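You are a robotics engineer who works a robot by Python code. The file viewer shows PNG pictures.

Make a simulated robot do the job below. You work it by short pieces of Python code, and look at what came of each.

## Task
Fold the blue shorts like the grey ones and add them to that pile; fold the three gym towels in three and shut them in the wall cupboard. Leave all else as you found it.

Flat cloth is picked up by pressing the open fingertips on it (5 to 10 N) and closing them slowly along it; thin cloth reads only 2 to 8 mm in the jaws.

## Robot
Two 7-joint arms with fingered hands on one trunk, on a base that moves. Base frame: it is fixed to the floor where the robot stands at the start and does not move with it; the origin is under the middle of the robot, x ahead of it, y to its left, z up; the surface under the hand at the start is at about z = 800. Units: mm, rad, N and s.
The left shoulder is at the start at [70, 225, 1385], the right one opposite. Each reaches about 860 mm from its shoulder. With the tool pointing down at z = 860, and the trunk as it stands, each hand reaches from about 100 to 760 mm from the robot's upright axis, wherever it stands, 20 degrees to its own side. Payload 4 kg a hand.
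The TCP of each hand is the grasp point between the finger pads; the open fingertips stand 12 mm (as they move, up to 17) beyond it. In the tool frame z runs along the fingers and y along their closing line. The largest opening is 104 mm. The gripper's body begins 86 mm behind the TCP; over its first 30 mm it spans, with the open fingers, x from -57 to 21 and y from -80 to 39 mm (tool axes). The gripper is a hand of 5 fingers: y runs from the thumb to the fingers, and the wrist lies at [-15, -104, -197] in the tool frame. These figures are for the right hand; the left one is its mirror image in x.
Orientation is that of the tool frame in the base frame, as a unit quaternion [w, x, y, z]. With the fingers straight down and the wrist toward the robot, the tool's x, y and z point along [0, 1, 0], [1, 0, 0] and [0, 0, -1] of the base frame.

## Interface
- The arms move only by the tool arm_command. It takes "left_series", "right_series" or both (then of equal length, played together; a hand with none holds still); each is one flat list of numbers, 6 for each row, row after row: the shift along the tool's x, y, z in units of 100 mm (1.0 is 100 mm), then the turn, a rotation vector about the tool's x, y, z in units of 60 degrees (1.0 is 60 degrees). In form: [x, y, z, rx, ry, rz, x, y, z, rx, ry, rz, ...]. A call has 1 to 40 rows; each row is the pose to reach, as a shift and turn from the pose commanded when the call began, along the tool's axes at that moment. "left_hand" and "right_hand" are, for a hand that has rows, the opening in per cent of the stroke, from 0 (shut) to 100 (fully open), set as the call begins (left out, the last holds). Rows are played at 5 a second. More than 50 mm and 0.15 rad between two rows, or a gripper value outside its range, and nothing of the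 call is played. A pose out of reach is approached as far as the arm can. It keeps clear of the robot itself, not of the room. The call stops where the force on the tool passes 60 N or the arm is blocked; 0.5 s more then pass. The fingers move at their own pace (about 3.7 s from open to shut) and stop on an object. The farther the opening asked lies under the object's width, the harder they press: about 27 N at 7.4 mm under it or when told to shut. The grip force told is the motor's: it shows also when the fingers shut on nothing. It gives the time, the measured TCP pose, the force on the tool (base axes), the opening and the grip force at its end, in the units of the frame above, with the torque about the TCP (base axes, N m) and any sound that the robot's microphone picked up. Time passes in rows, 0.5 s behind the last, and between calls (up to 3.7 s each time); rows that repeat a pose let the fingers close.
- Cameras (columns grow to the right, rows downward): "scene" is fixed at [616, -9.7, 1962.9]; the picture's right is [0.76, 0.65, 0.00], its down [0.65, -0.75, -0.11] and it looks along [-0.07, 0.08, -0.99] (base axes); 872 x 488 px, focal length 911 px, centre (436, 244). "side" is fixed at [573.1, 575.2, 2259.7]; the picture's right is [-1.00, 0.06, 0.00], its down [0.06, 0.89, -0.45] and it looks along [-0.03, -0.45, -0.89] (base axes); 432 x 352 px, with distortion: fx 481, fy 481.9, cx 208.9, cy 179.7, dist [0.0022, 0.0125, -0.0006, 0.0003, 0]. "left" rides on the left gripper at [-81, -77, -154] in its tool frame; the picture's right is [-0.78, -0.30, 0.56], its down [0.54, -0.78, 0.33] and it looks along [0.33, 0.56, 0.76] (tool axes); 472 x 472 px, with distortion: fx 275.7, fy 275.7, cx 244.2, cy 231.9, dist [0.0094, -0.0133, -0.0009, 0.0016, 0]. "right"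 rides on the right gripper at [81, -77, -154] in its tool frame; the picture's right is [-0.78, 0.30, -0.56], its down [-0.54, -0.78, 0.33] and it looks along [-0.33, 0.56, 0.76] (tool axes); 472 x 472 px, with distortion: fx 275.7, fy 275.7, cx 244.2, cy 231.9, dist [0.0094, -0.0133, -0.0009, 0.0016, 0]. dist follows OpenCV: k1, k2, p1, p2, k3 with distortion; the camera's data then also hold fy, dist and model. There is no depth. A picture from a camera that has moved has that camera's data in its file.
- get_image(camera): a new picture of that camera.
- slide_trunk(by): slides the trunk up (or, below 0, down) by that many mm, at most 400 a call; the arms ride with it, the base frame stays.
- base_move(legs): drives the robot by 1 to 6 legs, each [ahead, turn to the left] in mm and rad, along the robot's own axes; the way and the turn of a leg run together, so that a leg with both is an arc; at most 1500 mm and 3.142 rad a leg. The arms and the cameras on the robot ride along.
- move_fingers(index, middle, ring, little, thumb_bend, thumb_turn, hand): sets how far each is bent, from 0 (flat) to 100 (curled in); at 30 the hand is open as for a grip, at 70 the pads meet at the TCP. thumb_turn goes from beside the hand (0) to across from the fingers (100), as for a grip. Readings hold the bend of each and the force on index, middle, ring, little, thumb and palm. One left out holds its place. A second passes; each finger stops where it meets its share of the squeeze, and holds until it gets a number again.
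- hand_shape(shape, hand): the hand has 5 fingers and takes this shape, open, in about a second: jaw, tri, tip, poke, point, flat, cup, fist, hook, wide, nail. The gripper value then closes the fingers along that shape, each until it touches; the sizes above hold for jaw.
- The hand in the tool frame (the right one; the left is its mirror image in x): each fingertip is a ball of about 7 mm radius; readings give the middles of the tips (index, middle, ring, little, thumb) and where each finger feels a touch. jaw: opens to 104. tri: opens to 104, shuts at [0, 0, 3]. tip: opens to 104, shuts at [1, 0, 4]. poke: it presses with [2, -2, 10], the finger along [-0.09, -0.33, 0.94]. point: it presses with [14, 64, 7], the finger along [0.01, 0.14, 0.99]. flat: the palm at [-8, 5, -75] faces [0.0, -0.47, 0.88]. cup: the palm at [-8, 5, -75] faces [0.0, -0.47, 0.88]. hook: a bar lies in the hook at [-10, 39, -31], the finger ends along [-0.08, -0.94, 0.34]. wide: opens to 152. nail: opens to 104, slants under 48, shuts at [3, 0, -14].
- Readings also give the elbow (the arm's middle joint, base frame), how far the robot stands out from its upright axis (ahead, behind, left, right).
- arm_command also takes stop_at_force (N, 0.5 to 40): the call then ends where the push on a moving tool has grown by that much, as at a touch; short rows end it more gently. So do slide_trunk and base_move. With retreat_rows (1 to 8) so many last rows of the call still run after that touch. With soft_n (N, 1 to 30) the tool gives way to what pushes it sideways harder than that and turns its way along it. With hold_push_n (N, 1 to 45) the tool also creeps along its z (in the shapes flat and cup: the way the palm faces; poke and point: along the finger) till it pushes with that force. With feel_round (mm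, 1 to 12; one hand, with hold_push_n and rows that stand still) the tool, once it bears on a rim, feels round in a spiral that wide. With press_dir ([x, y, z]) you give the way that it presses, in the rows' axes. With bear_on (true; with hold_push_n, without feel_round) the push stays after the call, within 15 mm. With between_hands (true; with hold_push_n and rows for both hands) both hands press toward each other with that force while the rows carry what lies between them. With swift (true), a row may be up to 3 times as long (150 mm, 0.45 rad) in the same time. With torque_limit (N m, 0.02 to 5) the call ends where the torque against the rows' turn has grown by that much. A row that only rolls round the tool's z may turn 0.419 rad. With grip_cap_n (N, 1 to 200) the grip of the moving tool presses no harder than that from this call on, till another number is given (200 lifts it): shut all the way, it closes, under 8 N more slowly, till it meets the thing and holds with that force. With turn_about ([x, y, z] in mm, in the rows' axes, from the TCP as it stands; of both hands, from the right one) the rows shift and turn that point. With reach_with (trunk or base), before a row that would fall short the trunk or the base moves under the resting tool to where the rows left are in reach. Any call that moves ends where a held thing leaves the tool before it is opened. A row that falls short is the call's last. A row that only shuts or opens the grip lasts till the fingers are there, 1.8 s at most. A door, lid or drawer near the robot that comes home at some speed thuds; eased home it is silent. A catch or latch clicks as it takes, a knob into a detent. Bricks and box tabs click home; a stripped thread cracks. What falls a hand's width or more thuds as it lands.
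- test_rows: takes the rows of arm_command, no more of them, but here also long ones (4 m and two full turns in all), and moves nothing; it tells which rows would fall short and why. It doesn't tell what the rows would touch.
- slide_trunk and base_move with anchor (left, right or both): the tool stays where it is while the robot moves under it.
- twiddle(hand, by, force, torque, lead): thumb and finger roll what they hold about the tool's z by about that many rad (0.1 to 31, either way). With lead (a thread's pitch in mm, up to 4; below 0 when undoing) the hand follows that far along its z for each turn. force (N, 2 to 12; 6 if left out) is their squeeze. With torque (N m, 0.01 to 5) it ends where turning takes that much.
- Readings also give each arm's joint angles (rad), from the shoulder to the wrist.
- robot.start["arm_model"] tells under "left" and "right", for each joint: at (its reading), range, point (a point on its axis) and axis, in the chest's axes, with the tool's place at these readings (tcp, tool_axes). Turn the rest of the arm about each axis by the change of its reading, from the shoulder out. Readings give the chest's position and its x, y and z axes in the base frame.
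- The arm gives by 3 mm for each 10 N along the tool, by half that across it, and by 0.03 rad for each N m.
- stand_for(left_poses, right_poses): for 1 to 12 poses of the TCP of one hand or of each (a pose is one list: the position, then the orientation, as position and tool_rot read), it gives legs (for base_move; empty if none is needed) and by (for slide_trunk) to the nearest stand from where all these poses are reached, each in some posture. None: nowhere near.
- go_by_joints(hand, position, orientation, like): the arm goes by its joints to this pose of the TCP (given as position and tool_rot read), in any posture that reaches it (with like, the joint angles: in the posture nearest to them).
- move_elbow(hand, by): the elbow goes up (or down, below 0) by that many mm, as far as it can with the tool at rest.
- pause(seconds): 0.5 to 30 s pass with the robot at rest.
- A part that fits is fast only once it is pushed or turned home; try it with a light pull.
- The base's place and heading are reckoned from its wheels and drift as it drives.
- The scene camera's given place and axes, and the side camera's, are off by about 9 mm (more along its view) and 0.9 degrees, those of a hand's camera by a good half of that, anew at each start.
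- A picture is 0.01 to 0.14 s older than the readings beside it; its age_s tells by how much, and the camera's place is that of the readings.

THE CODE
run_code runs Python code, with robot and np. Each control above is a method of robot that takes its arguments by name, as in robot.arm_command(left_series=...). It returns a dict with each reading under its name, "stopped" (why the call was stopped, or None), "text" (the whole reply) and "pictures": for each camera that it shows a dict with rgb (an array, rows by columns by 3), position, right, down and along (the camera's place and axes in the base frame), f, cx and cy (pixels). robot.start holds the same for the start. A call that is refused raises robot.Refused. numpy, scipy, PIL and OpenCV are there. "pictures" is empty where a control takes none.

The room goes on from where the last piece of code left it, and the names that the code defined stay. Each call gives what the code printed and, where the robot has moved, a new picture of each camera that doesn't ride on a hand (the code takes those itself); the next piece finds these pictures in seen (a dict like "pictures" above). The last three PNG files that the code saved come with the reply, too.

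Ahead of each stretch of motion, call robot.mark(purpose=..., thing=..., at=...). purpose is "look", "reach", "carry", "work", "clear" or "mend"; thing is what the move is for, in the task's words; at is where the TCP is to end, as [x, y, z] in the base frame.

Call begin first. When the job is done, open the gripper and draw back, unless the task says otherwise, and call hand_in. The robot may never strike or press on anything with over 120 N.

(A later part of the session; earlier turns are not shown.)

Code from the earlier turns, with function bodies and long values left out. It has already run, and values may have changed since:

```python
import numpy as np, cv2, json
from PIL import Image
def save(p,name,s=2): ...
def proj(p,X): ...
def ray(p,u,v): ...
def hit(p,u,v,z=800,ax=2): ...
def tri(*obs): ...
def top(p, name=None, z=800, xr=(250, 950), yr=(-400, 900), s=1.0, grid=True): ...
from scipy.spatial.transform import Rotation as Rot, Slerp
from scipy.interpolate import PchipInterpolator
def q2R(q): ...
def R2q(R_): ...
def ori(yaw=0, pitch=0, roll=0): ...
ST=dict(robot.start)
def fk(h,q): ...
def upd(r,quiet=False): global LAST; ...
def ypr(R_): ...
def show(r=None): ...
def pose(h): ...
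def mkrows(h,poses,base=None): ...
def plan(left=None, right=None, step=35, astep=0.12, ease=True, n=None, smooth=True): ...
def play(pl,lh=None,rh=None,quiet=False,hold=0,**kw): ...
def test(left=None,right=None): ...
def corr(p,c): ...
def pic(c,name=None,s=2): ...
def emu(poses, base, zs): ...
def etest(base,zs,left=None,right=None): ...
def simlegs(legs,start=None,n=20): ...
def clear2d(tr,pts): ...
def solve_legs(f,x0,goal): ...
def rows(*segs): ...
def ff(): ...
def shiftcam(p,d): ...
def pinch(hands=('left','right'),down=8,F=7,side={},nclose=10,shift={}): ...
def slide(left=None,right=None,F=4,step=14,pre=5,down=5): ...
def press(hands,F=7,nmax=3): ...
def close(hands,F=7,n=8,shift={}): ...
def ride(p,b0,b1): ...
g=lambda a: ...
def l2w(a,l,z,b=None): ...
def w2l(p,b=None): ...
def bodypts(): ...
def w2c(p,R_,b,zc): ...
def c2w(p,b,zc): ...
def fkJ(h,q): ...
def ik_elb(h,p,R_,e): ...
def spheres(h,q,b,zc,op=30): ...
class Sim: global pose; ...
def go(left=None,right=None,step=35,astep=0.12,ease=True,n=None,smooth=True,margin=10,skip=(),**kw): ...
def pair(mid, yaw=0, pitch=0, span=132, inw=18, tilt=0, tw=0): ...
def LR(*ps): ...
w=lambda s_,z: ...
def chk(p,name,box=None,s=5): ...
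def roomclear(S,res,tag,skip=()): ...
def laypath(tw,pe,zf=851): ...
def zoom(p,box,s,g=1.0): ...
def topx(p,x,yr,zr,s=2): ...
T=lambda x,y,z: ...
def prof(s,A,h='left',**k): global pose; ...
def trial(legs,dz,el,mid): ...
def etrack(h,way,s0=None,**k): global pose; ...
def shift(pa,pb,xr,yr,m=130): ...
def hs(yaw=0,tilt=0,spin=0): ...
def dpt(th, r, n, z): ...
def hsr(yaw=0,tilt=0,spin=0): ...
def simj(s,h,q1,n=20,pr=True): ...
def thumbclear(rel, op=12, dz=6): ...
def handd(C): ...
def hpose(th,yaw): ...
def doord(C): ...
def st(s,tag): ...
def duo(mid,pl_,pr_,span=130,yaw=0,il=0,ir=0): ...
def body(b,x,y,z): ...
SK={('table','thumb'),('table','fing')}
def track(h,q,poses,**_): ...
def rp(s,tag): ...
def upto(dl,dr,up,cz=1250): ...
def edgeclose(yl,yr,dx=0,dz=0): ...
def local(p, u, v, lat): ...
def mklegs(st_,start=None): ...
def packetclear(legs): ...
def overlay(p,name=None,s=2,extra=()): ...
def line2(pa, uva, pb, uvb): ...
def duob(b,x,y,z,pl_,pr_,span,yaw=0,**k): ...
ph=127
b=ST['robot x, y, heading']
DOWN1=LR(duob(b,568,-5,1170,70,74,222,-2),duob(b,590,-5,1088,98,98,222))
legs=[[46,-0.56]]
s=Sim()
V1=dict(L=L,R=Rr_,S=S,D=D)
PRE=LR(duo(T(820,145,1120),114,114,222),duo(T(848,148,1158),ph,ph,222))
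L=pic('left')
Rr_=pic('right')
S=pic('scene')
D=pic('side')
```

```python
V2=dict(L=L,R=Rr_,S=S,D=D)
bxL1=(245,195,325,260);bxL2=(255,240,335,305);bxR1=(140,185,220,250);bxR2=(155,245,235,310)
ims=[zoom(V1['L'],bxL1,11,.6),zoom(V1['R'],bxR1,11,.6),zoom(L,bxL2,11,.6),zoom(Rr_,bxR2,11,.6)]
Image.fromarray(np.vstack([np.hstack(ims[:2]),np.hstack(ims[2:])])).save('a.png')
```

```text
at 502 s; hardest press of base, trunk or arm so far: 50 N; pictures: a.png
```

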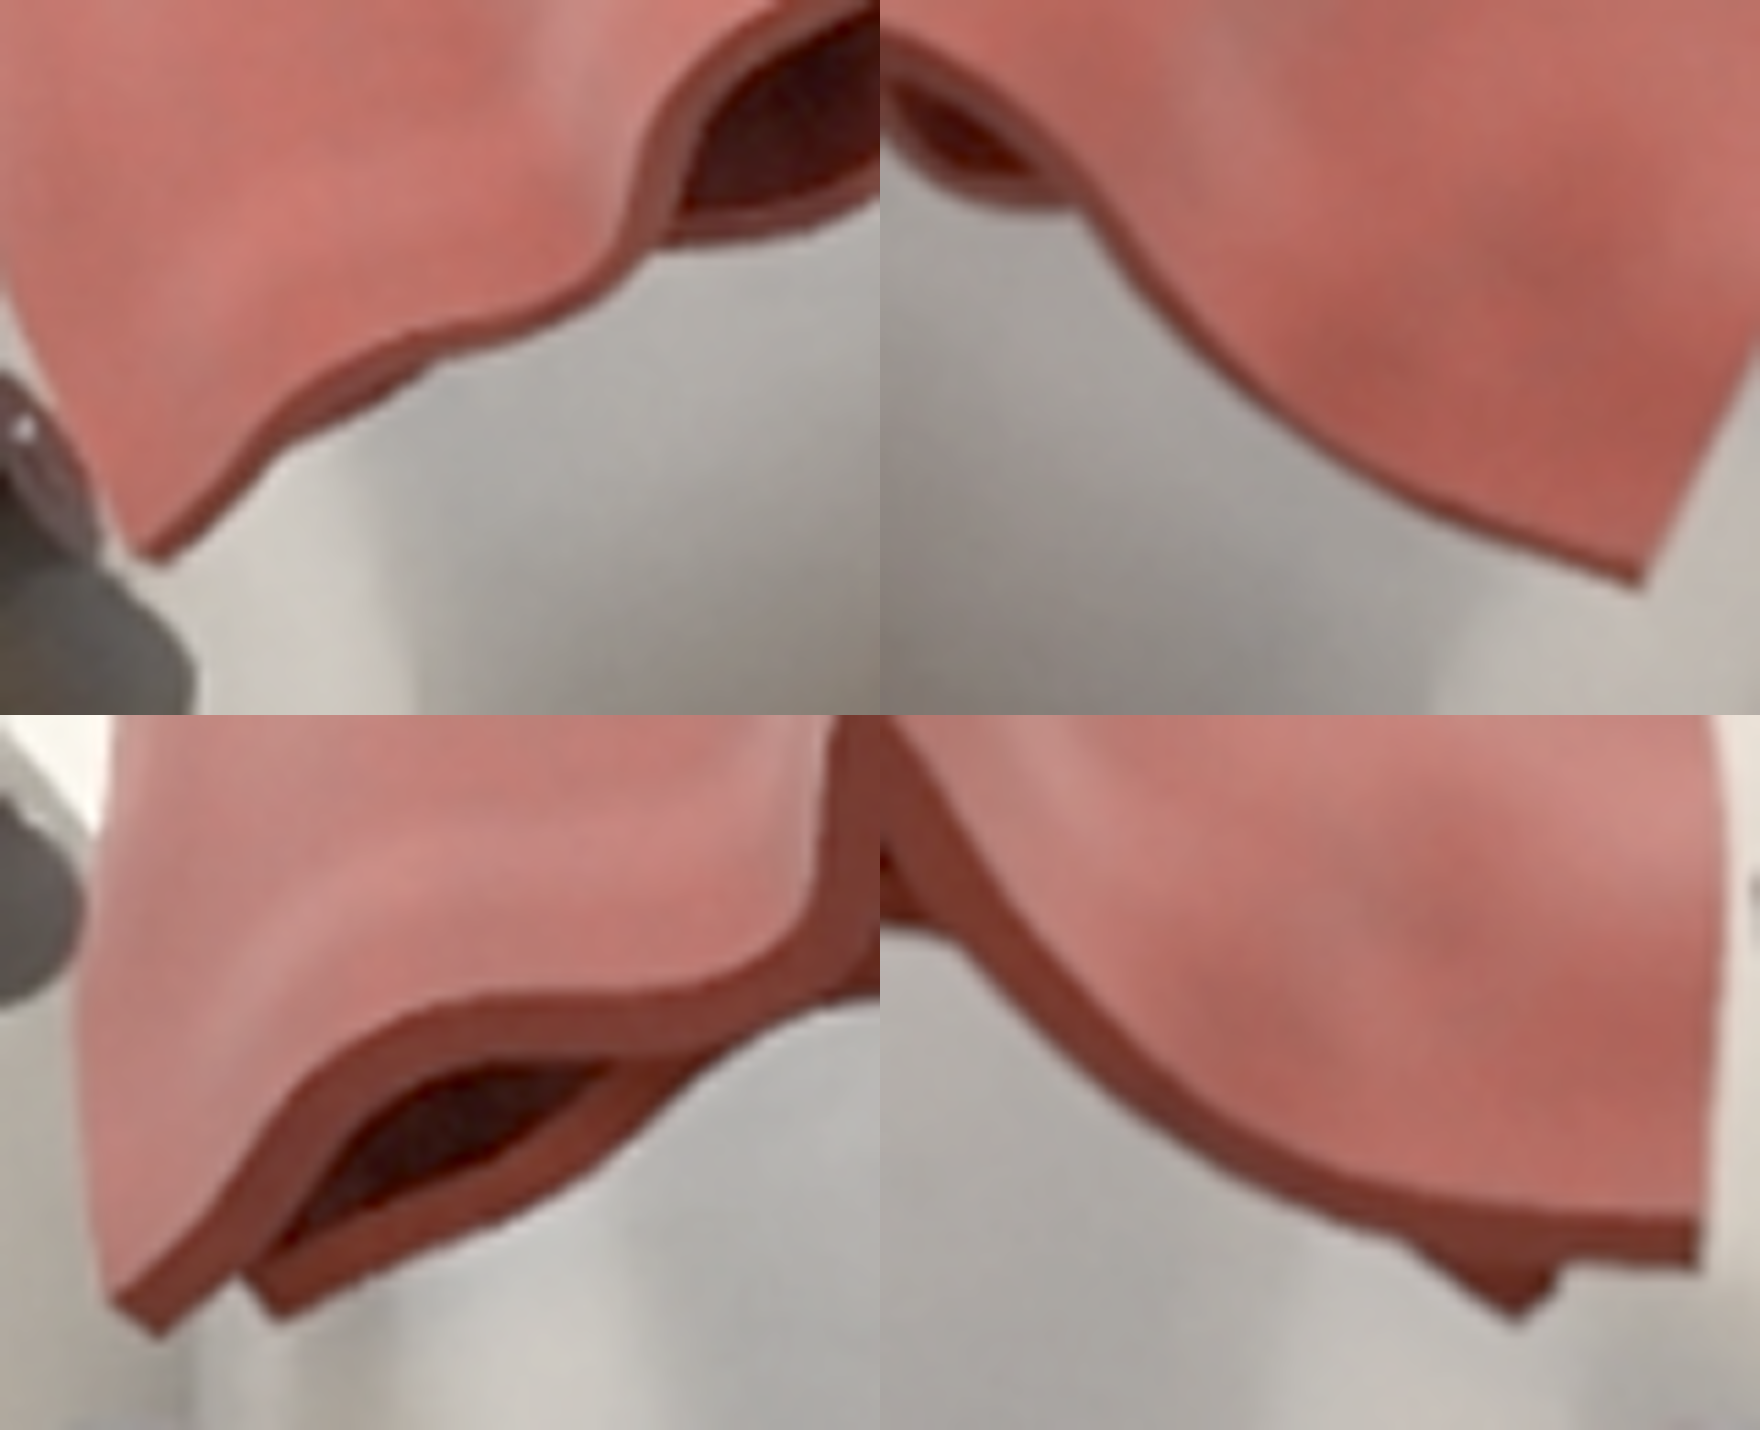

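```python
def px(bx,pts,ox=0,oy=0,s=11): return [((u-ox)/s+bx[0]-.5,(v-oy)/s+bx[1]-.5) for u,v in pts]
def curve3(pa,ca,pb,cb,n=200):
    # for each point of ca, the best matching point on the polyline cb
    cb=np.array(cb);t=np.linspace(0,len(cb)-1,n);cbd=np.c_[PchipInterpolator(np.arange(len(cb)),cb[:,0])(t),PchipInterpolator(np.arange(len(cb)),cb[:,1])(t)];out=[]
    for u,v in ca:
        best=min((tri((pa,u,v),(pb,*w)) for w in cbd),key=lambda r:r[1][0]);out.append(best)
    return out
L1c=px(bxL1,[(135,548),(210,495),(265,422),(340,362),(430,327),(520,308),(600,255),(630,180),(665,95),(770,5)])
L2c=px(bxL2,[(108,1298),(200,1222),(270,1110),(380,1018),(520,988),(660,985),(770,948),(812,880),(828,720)],0,715)
R1c=px(bxR1,[(890,25),(1000,88),(1090,180),(1200,335),(1320,430),(1480,510),(1648,565)],880,0)
R2c=px(bxR2,[(890,720),(990,880),(1100,1020),(1230,1128),(1380,1190),(1550,1210),(1702,1215)],880,715)
print('left front hem');[print('  ',X,e) for X,e in curve3(L,L2c,V1['L'],L1c)]
print('right front hem');[print('  ',X,e) for X,e in curve3(Rr_,R2c,V1['R'],R1c)]
print('left back hem (rear edge)');[print('  ',X,e) for X,e in curve3(V1['L'],px(bxL1,[(300,445),(360,415),(420,380)]),L,px(bxL2,[(282,1328),(400,1268),(520,1215),(620,1150),(720,1060),(800,1012)],0,715))]
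print([print('  ',X,e) for X,e in curve3(V1['L'],px(bxL1,[(680,252),(780,240),(870,210)]),L,[(u/2-.25,v/2-.25) for u,v in((660,533),(700,533),(740,528),(765,515),(790,492))])][:0])
print('right back hem');[print('  ',X,e) for X,e in curve3(V1['R'],px(bxR1,[(900,155),(960,205),(1040,212)],880,0),Rr_,[((u-944)/2-.25,v/2-.25) for u,v in((1160,495),(1175,525),(1200,541),(1230,535),(1258,528))])]
for z in(1192,1200,1208): print(z,'back corner R',hit(Rr_,*px(bxR2,[(1518,1328)],880,715)[0],z),'L',hit(L,*px(bxL2,[(282,1328)],0,715)[0],z))
```

```text
left front hem
   [ 876.1  269.6 1185.8] [0.0, 0.0]
   [ 873.7  259.5 1184.6] [0.0, 0.0]
   [ 869.   250.1 1184.9] [0.1, 0.1]
   [ 867.4  239.5 1185.5] [0.0, 0.0]
   [ 872.   231.1 1187.4] [0.1, 0.1]
   [ 877.6  223.3 1188.1] [0.0, 0.0]
   [ 880.4  216.  1189.9] [0.0, 0.0]
   [ 877.9  210.9 1190.6] [0.0, 0.0]
   [ 866.5  203.5 1187.8] [0.1, 0.1]
right front hem
   [ 871.1  100.8 1182.4] [0.1, 0.1]
   [ 878.2   89.  1183.1] [0.1, 0.1]
   [ 883.1   77.2 1182.5] [0.1, 0.1]
   [ 887.3   63.9 1185. ] [0.0, 0.0]
   [ 886.3   51.7 1185.9] [0.0, 0.0]
   [ 879.4   41.4 1183.7] [0.1, 0.1]
   [ 872.6   32.7 1182.2] [0.1, 0.1]
left back hem (rear edge)
   [ 898.   255.3 1204.4] [0.0, 0.0]
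   [ 898.6  247.8 1204.2] [0.1, 0.1]
   [ 897.7  239.7 1203.3] [0.0, 0.0]
   [ 901.2  208.8 1202.7] [0.1, 0.1]
   [ 906.   199.3 1201. ] [0.0, 0.0]
   [ 910.4  189.8 1201.7] [0.0, 0.0]
[]
right back hem
   [ 921.3  111.3 1210. ] [0.0, 0.0]
   [ 917.7  103.4 1206.2] [0.0, 0.0]
   [ 909.4   96.7 1205.2] [0.0, 0.0]
1192 back corner R [ 894.9   33.1 1192. ] L [ 889.4  263.4 1192. ]
1200 back corner R [ 900.1   29.4 1200. ] L [ 894.5  266.8 1200. ]
1208 back corner R [ 905.3   25.7 1208. ] L [ 899.7  270.3 1208. ]
at 502 s; hardest press of base, trunk or arm so far: 50 N; pictures: none, as the robot has not moved
```

```python
def railpose(h,th,op,ph=127,inw=3,yaw=0):
    R_=ori(yaw,ph)*Rot.from_euler('y',-inw if h=='left' else inw,degrees=True)
    return (T(*th)-R_.apply([0,-(7.5+op/2),2.5]),R_)
WL=[railpose('left',(880,254,1160),44),railpose('left',(886,252,1174),44),railpose('left',(886,252,1193),44)]
WR=[railpose('right',(892,44,1158),44),railpose('right',(901,46.5,1172),44),railpose('right',(901,46.5,1192),44)]
t=test(left=WL,right=WR)
go(left=WL,right=WR,lh=42,rh=42,step=12,skip=SK,margin=8)
for h in('left','right'):
    P_,R_=pose(h);print(h,[(P_+R_.apply(t_)).round(1).tolist() for t_ in ST[h+'_fingertips']])
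L=pic('left');Rr_=pic('right');save(np.hstack([L['rgb'],Rr_['rgb']]),'l.png',2)
Image.fromarray(np.hstack([zoom(L,(215,215,335,365),7,.6),zoom(Rr_,(165,215,285,365),7,.6)])).save('a.png')
```

```text
every row is in reach
t 504.1 stopped: None base [192.5, 180.3, -0.059] chest z 1280.9
  left [866.7, 252.2, 1215.8] ypr [ -2.5 127.1   1.5] F [-0.7, 2.9, 4.5] open 42.2 grip 0.0 elb [516.0, 444.0, 1062.0]
  right [881.4, 46.3, 1213.2] ypr [  1.9 126.6  -1.8] F [1.7, 1.6, 0.8] open 41.0 grip 0.0 elb [513.0, -105.0, 1092.0]
  extra {"left joints allow a turn about the tool's z of": [2.443, -0.698], "right joints allow a turn about the tool's z of": [0.349, -2.618], 'hardest press of base, trunk or arm so far': '50 N', 'stops so far': 2}
left [[852.1, 246.1, 1241.2], [852.5, 262.9, 1241.2], [850.2, 280.5, 1240.8], [840.2, 296.5, 1234.6], [887.9, 252.0, 1193.7]]
right [[866.9, 53.0, 1239.1], [867.6, 34.9, 1239.2], [865.3, 20.0, 1236.8], [854.7, 3.1, 1233.0], [901.6, 45.8, 1190.9]]
at 504 s; hardest press of base, trunk or arm so far: 50 N; pictures: scene, side, l.png, a.png
```

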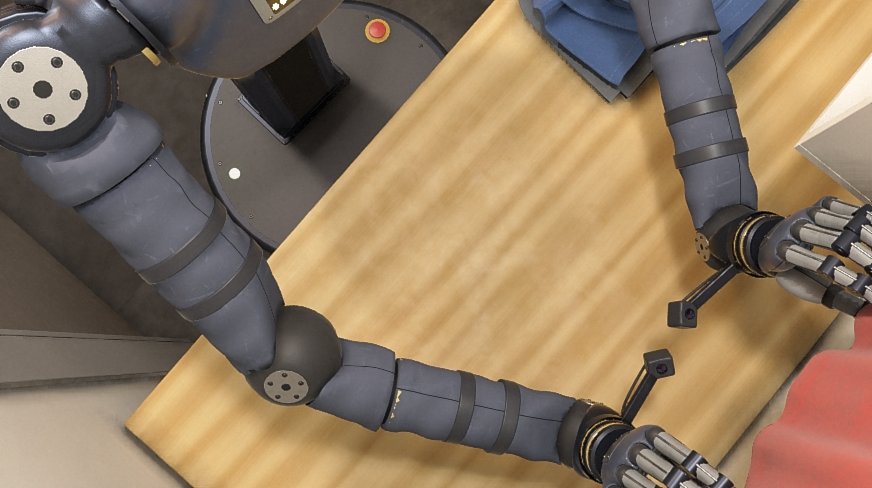

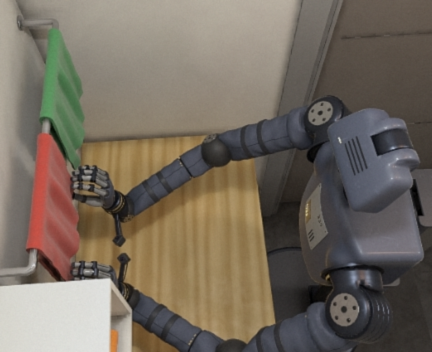

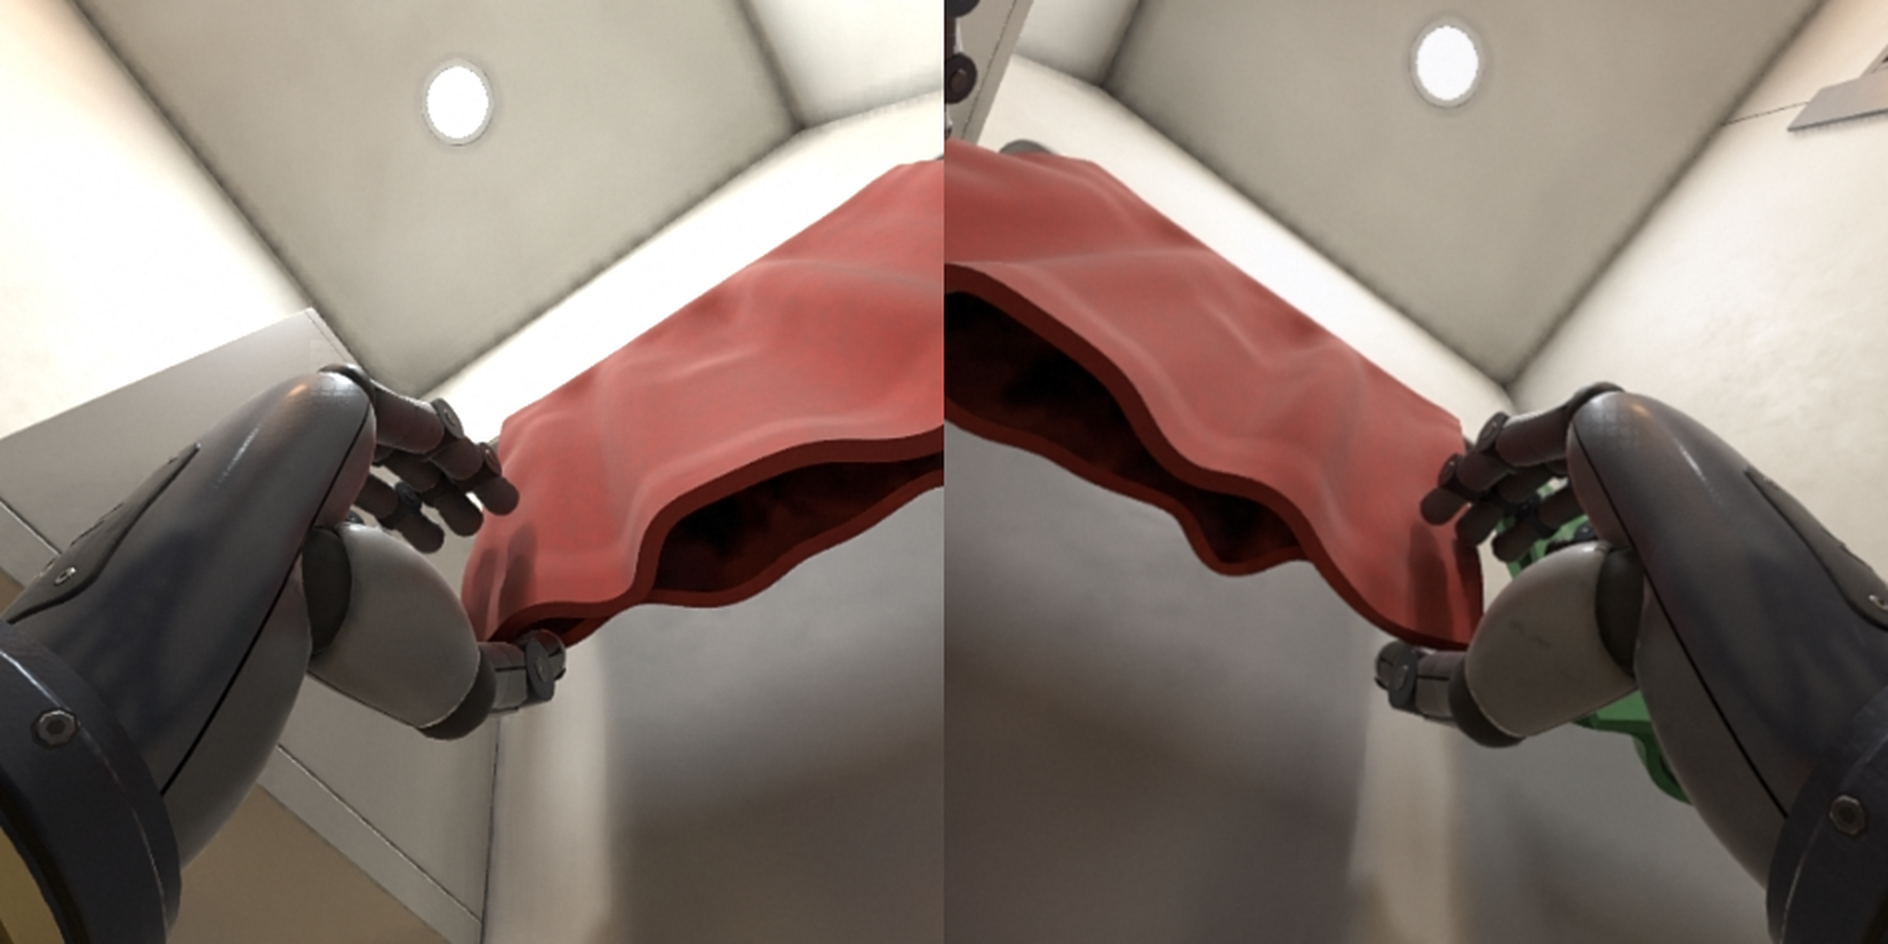

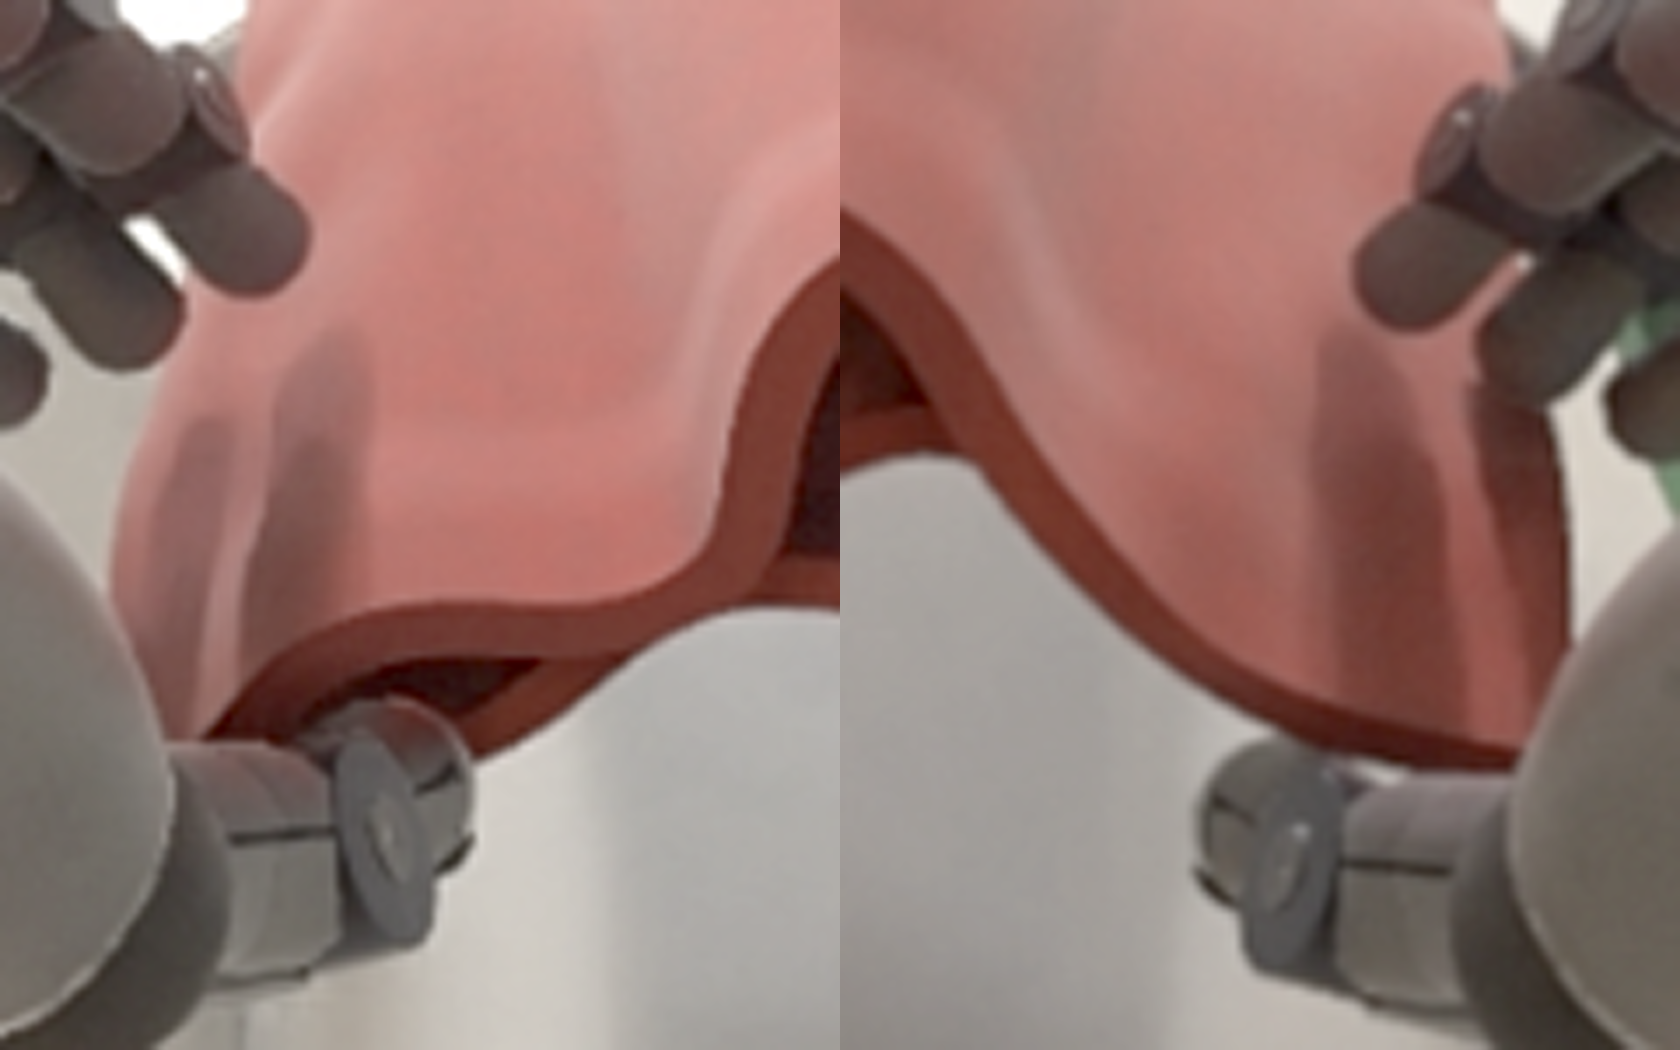

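```python
ks=np.arange(1,10);ops=np.maximum(3,42-5.6*ks)
f=lambda h,a,b:[railpose(h,(a[0]+(b[0]-a[0])*min(1,k/5),a[1],a[2]+(b[2]-a[2])*min(1,(k/7)**2)),o) for k,o in zip(ks,ops)]
play({'left':f('left',(886,252,1193),(878,252,1196)),'right':f('right',(901,46.5,1192),(889,46.5,1195.5))},lh=0,rh=0)
L=pic('left');Rr_=pic('right');save(np.hstack([L['rgb'],Rr_['rgb']]),'l.png',2)
Image.fromarray(np.hstack([zoom(L,(215,215,335,365),7,.6),zoom(Rr_,(165,215,285,365),7,.6)])).save('a.png')
```

```text
t 506.4 stopped: None base [192.5, 180.3, -0.059] chest z 1280.9
  left [870.3, 252.2, 1201.2] ypr [ -2.4 126.9   2.1] F [1.5, 2.0, 5.8] open 0.0 grip 27.1 elb [517.0, 438.0, 1063.0]
  right [881.3, 46.0, 1201.9] ypr [  2.5 127.3  -1.9] F [2.9, 1.1, 1.4] open 0.0 grip 26.3 elb [515.0, -96.0, 1092.0]
  extra {'left_mean force': [1.51, 1.9, 5.9], 'right_mean force': [2.93, 1.22, 1.44], "left joints allow a turn about the tool's z of": [2.443, -0.698], "right joints allow a turn about the tool's z of": [0.349, -2.618], 'hardest press of base, trunk or arm so far': '50 N', 'stops so far': 2}
at 507 s; hardest press of base, trunk or arm so far: 50 N; pictures: scene, side, l.png, a.png
```

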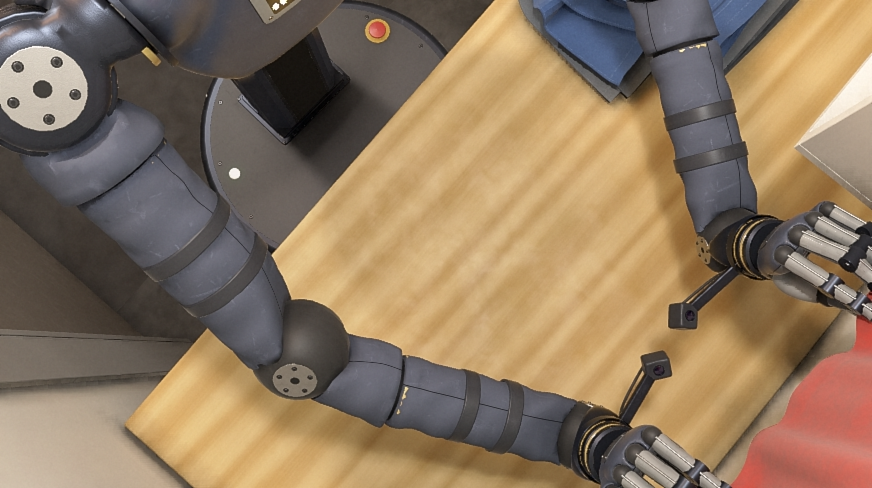

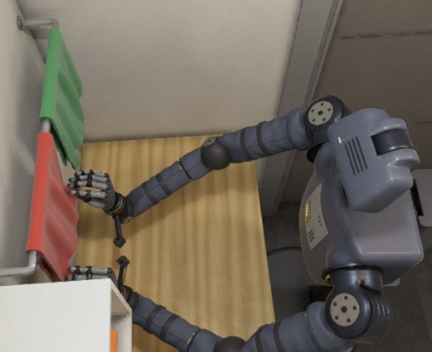

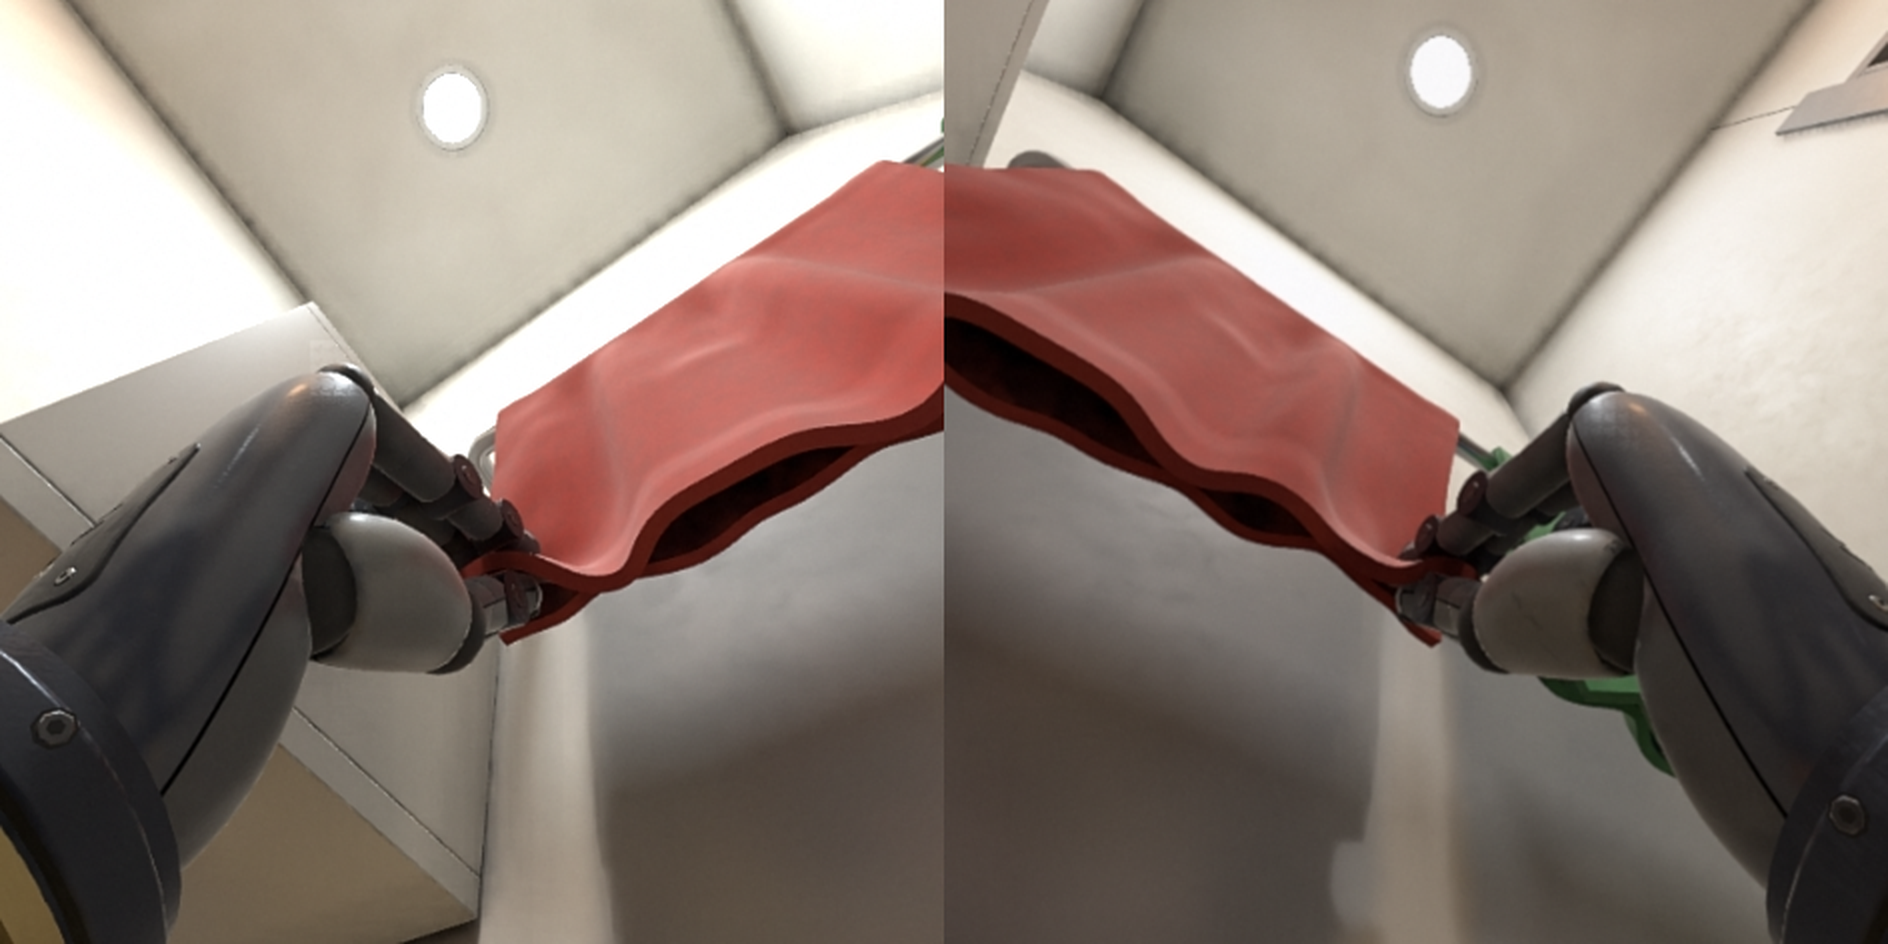

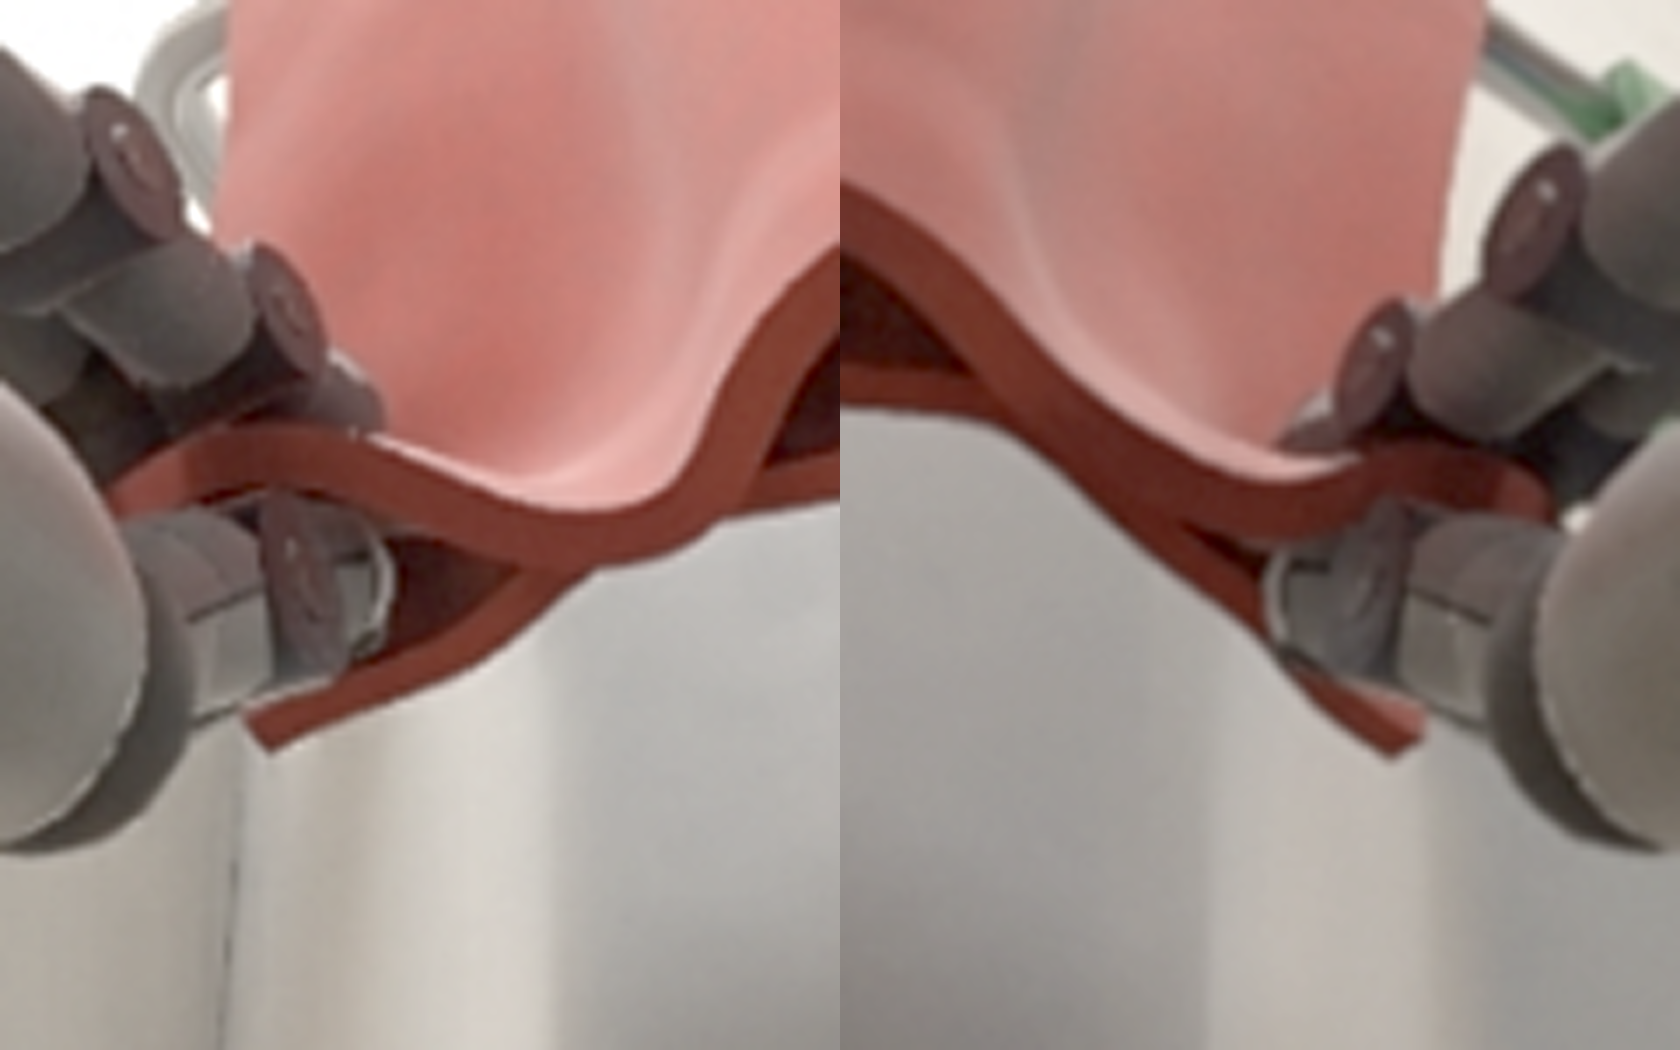

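```python
def tp(x,y,z,p,span=224,inw=3,yaw=0): return pair(T(x,y,z),yaw,p,span,inw)
PULL=LR(tp(845,146,1203,120,212),tp(765,142,1228,108,221),tp(684,138,1248,99,222,3,-3))
s=Sim();s.skip=SK;s.op={'left':3,'right':3};prof(s,PULL);rp(s,'pull');print(s.q['left'].round(2),s.q['right'].round(2))
s.base([[-345,0.03]]);rp(s,'reverse');print(np.round(s.b,2),s.p['left'][0],s.p['right'][0])
prof(s,LR(tp(338,150,1175,95)));rp(s,'hang');print(s.q['left'].round(2),s.q['right'].round(2))
prof(s,LR(tp(560,150,1095,70),tp(640,150,1038,60),tp(668,150,945,52)));rp(s,'lay');print(s.q['left'].round(2),s.q['right'].round(2))
prof(s,LR(tp(645,150,915,50),tp(595,150,872,50),tp(540,150,840,50),tp(518,150,826,50)));rp(s,'fold');print(s.q['left'].round(2),s.q['right'].round(2))
```

```text
elb y [456, 504, 522, 522] q6 [-1.38, -1.09, -0.87, -0.8]
   pull {'cfloor': (20, 'l0', 'palm'), 'cright': (20, 'l1', 'palm')} L [363. 523. 987.] R [ 347. -248. 1037.] q4 2.25 2.27 q6 -0.8 -1.02 []
[ 0.22  0.44 -0.74  2.25 -1.71 -0.8   1.64] [ 0.38  0.67 -0.9   2.27 -1.59 -1.02  1.7 ]
   reverse {} L [  8. 543. 987.] R [  16. -228. 1037.] q4 2.25 2.27 q6 -0.8 -1.02 []
[-1.5215e+02  1.9547e+02 -3.0000e-02] [ 342.87609256  278.90861409 1248.        ] [ 337.91261336   56.9641078  1248.        ]
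  elb y [541, 537] q6 [-0.83, -0.91]
   hang {} L [-17. 537. 978.] R [ -16. -249. 1043.] q4 2.12 2.17 q6 -0.91 -1.08 []
[ 0.14  0.42 -0.83  2.12 -1.87 -0.91  1.75] [ 0.28  0.76 -0.94  2.17 -1.71 -1.08  1.92]
  elb y [533, 515, 496, 479, 460, 438, 419, 405] q6 [-0.88, -0.79, -0.71, -0.64, -0.57, -0.49, -0.44, -0.44]
   lay {} L [ 173.  406. 1064.] R [ 170.  -82. 1081.] q4 0.67 0.68 q6 -0.44 -0.42 []
[ 0.81  0.02 -0.71  0.67 -1.47 -0.44  2.07] [ 0.88  0.18 -0.98  0.68 -1.38 -0.42  2.29]
  elb y [407, 421, 440, 449] q6 [-0.44, -0.49, -0.57, -0.62]
   fold {} L [ 59. 450. 981.] R [  64. -136. 1007.] q4 1.07 1.1 q6 -0.62 -0.65 []
[ 0.38  0.15 -0.77  1.07 -1.54 -0.62  2.05] [ 0.48  0.36 -1.01  1.1  -1.4  -0.65  2.22]
at 507 s; hardest press of base, trunk or arm so far: 50 N; pictures: none, as the robot has not moved
```

```python
robot.mark(purpose='carry',thing='red gym towel',at=[668,262,945])
go(**PULL,skip=SK,step=28)
L=pic('left');Rr_=pic('right');save(np.hstack([L['rgb'],Rr_['rgb']]),'l.png',2)
s=Sim();s.skip=SK;s.base([[-345,0.03]]);rp(s,'reverse')
```

```text
t 509.2 stopped: None base [192.5, 180.3, -0.059] chest z 1280.8
  left [689.7, 247.8, 1248.2] ypr [-5.7 99.1  0.5] F [0.8, 1.9, 4.6] open 0.0 grip 27.2 elb [361.0, 521.0, 988.0]
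  right [678.6, 26.3, 1247.9] ypr [ 0.  98.5 -0.5] F [2.6, 1.9, 0.5] open 0.0 grip 27.2 elb [350.0, -251.0, 1038.0]
  extra {"left joints allow a turn about the tool's z of": [1.571, -1.222], "right joints allow a turn about the tool's z of": [1.745, -1.571], 'hardest press of base, trunk or arm so far': '50 N', 'stops so far': 2}
   reverse {} L [ 10. 544. 987.] R [  20. -228. 1038.] q4 2.24 2.27 q6 -0.8 -1.02 []
at 509 s; hardest press of base, trunk or arm so far: 50 N; pictures: scene, side, l.png
```

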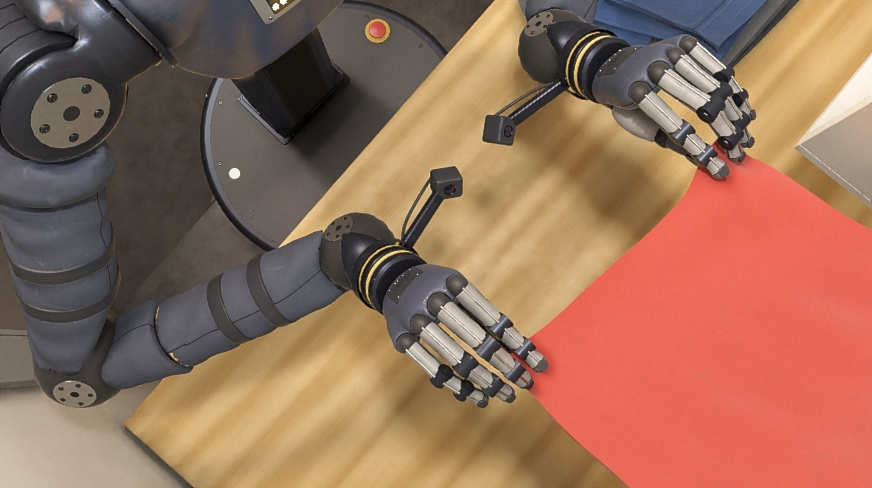

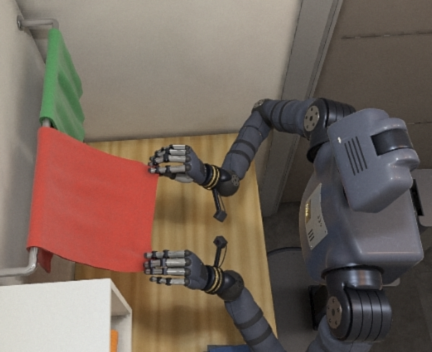

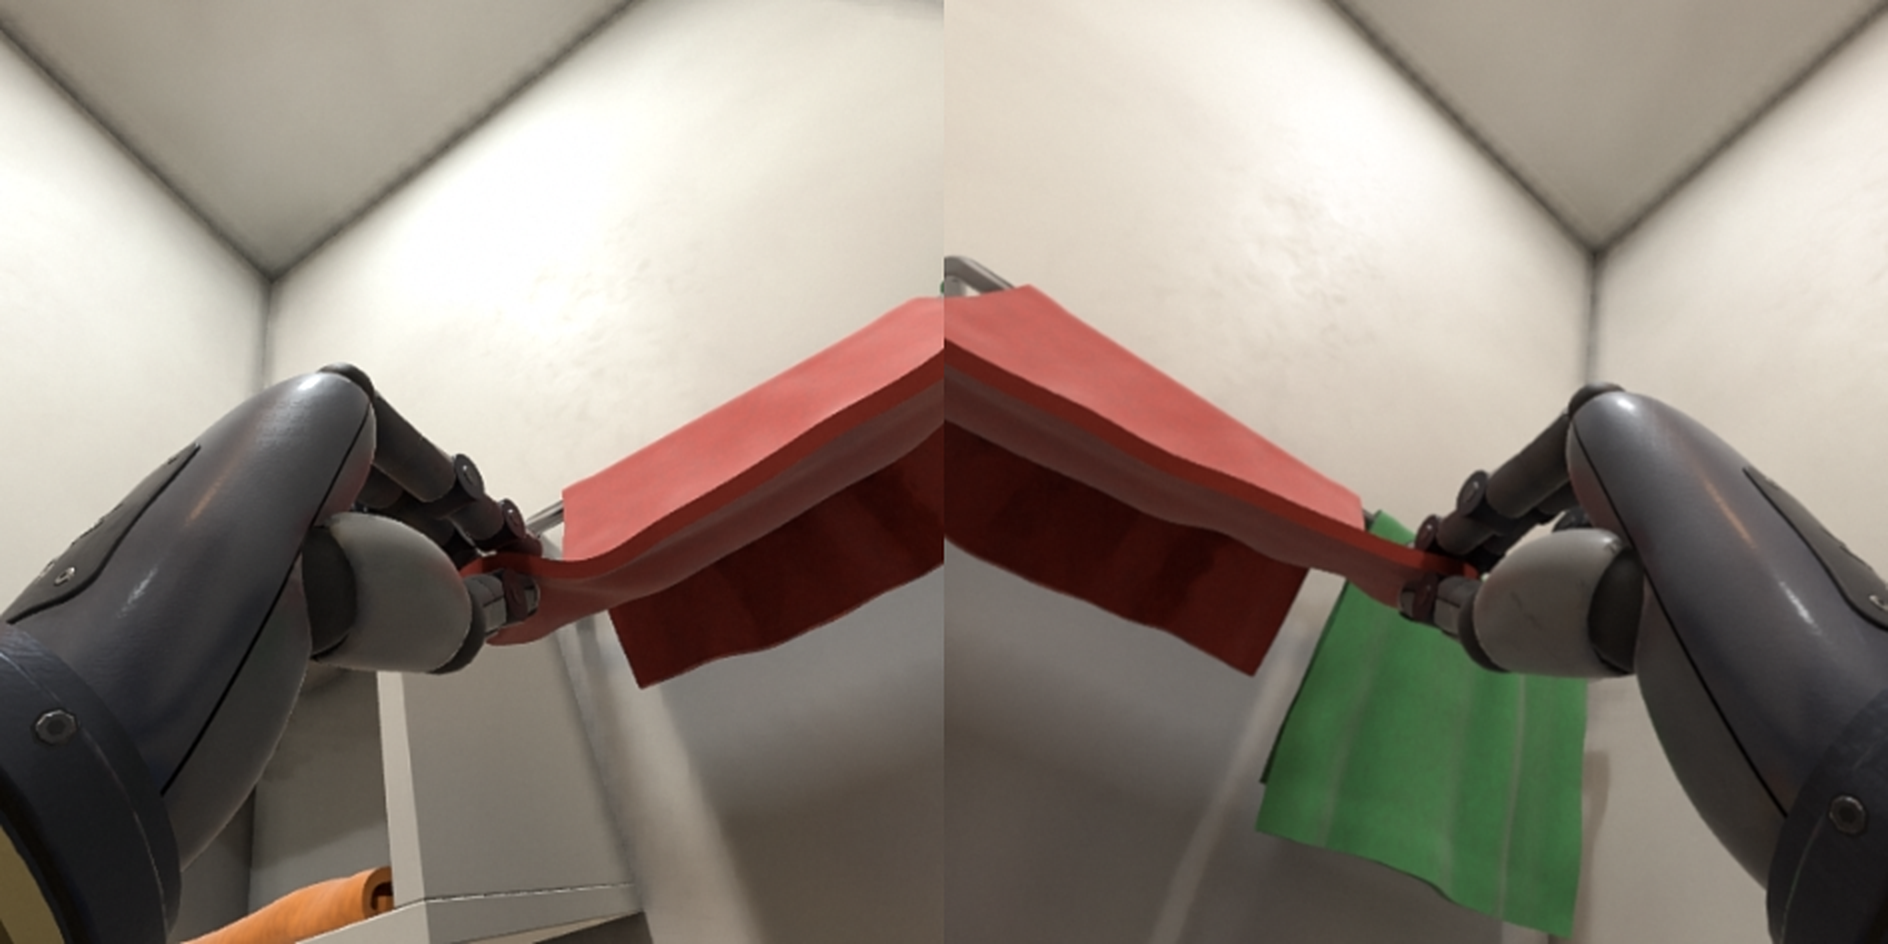

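```python
VG=dict(R=Rr_)
r=upd(robot.base_move(legs=[[-347,0.04]]))
L=pic('left');Rr_=pic('right');S=pic('scene');D=pic('side');save(np.hstack([L['rgb'],Rr_['rgb']]),'l.png',2);chk(S,'c.png')
```

```text
t 512.1 stopped: None base [-163.2, 186.6, -0.021] chest z 1280.8
  left [333.1, 280.0, 1249.0] ypr [-3.5 99.3  0.5] F [-0.7, 1.5, 4.7] open 0.0 grip 26.9 elb [-4.0, 540.0, 988.0]
  right [330.5, 58.5, 1248.7] ypr [ 2.3 98.8 -0.4] F [1.1, 0.9, 0.9] open 0.0 grip 27.1 elb [15.0, -232.0, 1038.0]
  extra {'hardest press of base, trunk or arm so far': '50 N', 'stops so far': 2}
box (140, 5, 282, 131) mm/px 0.178
at 513 s; hardest press of base, trunk or arm so far: 50 N; pictures: scene, side, l.png, c.png
```

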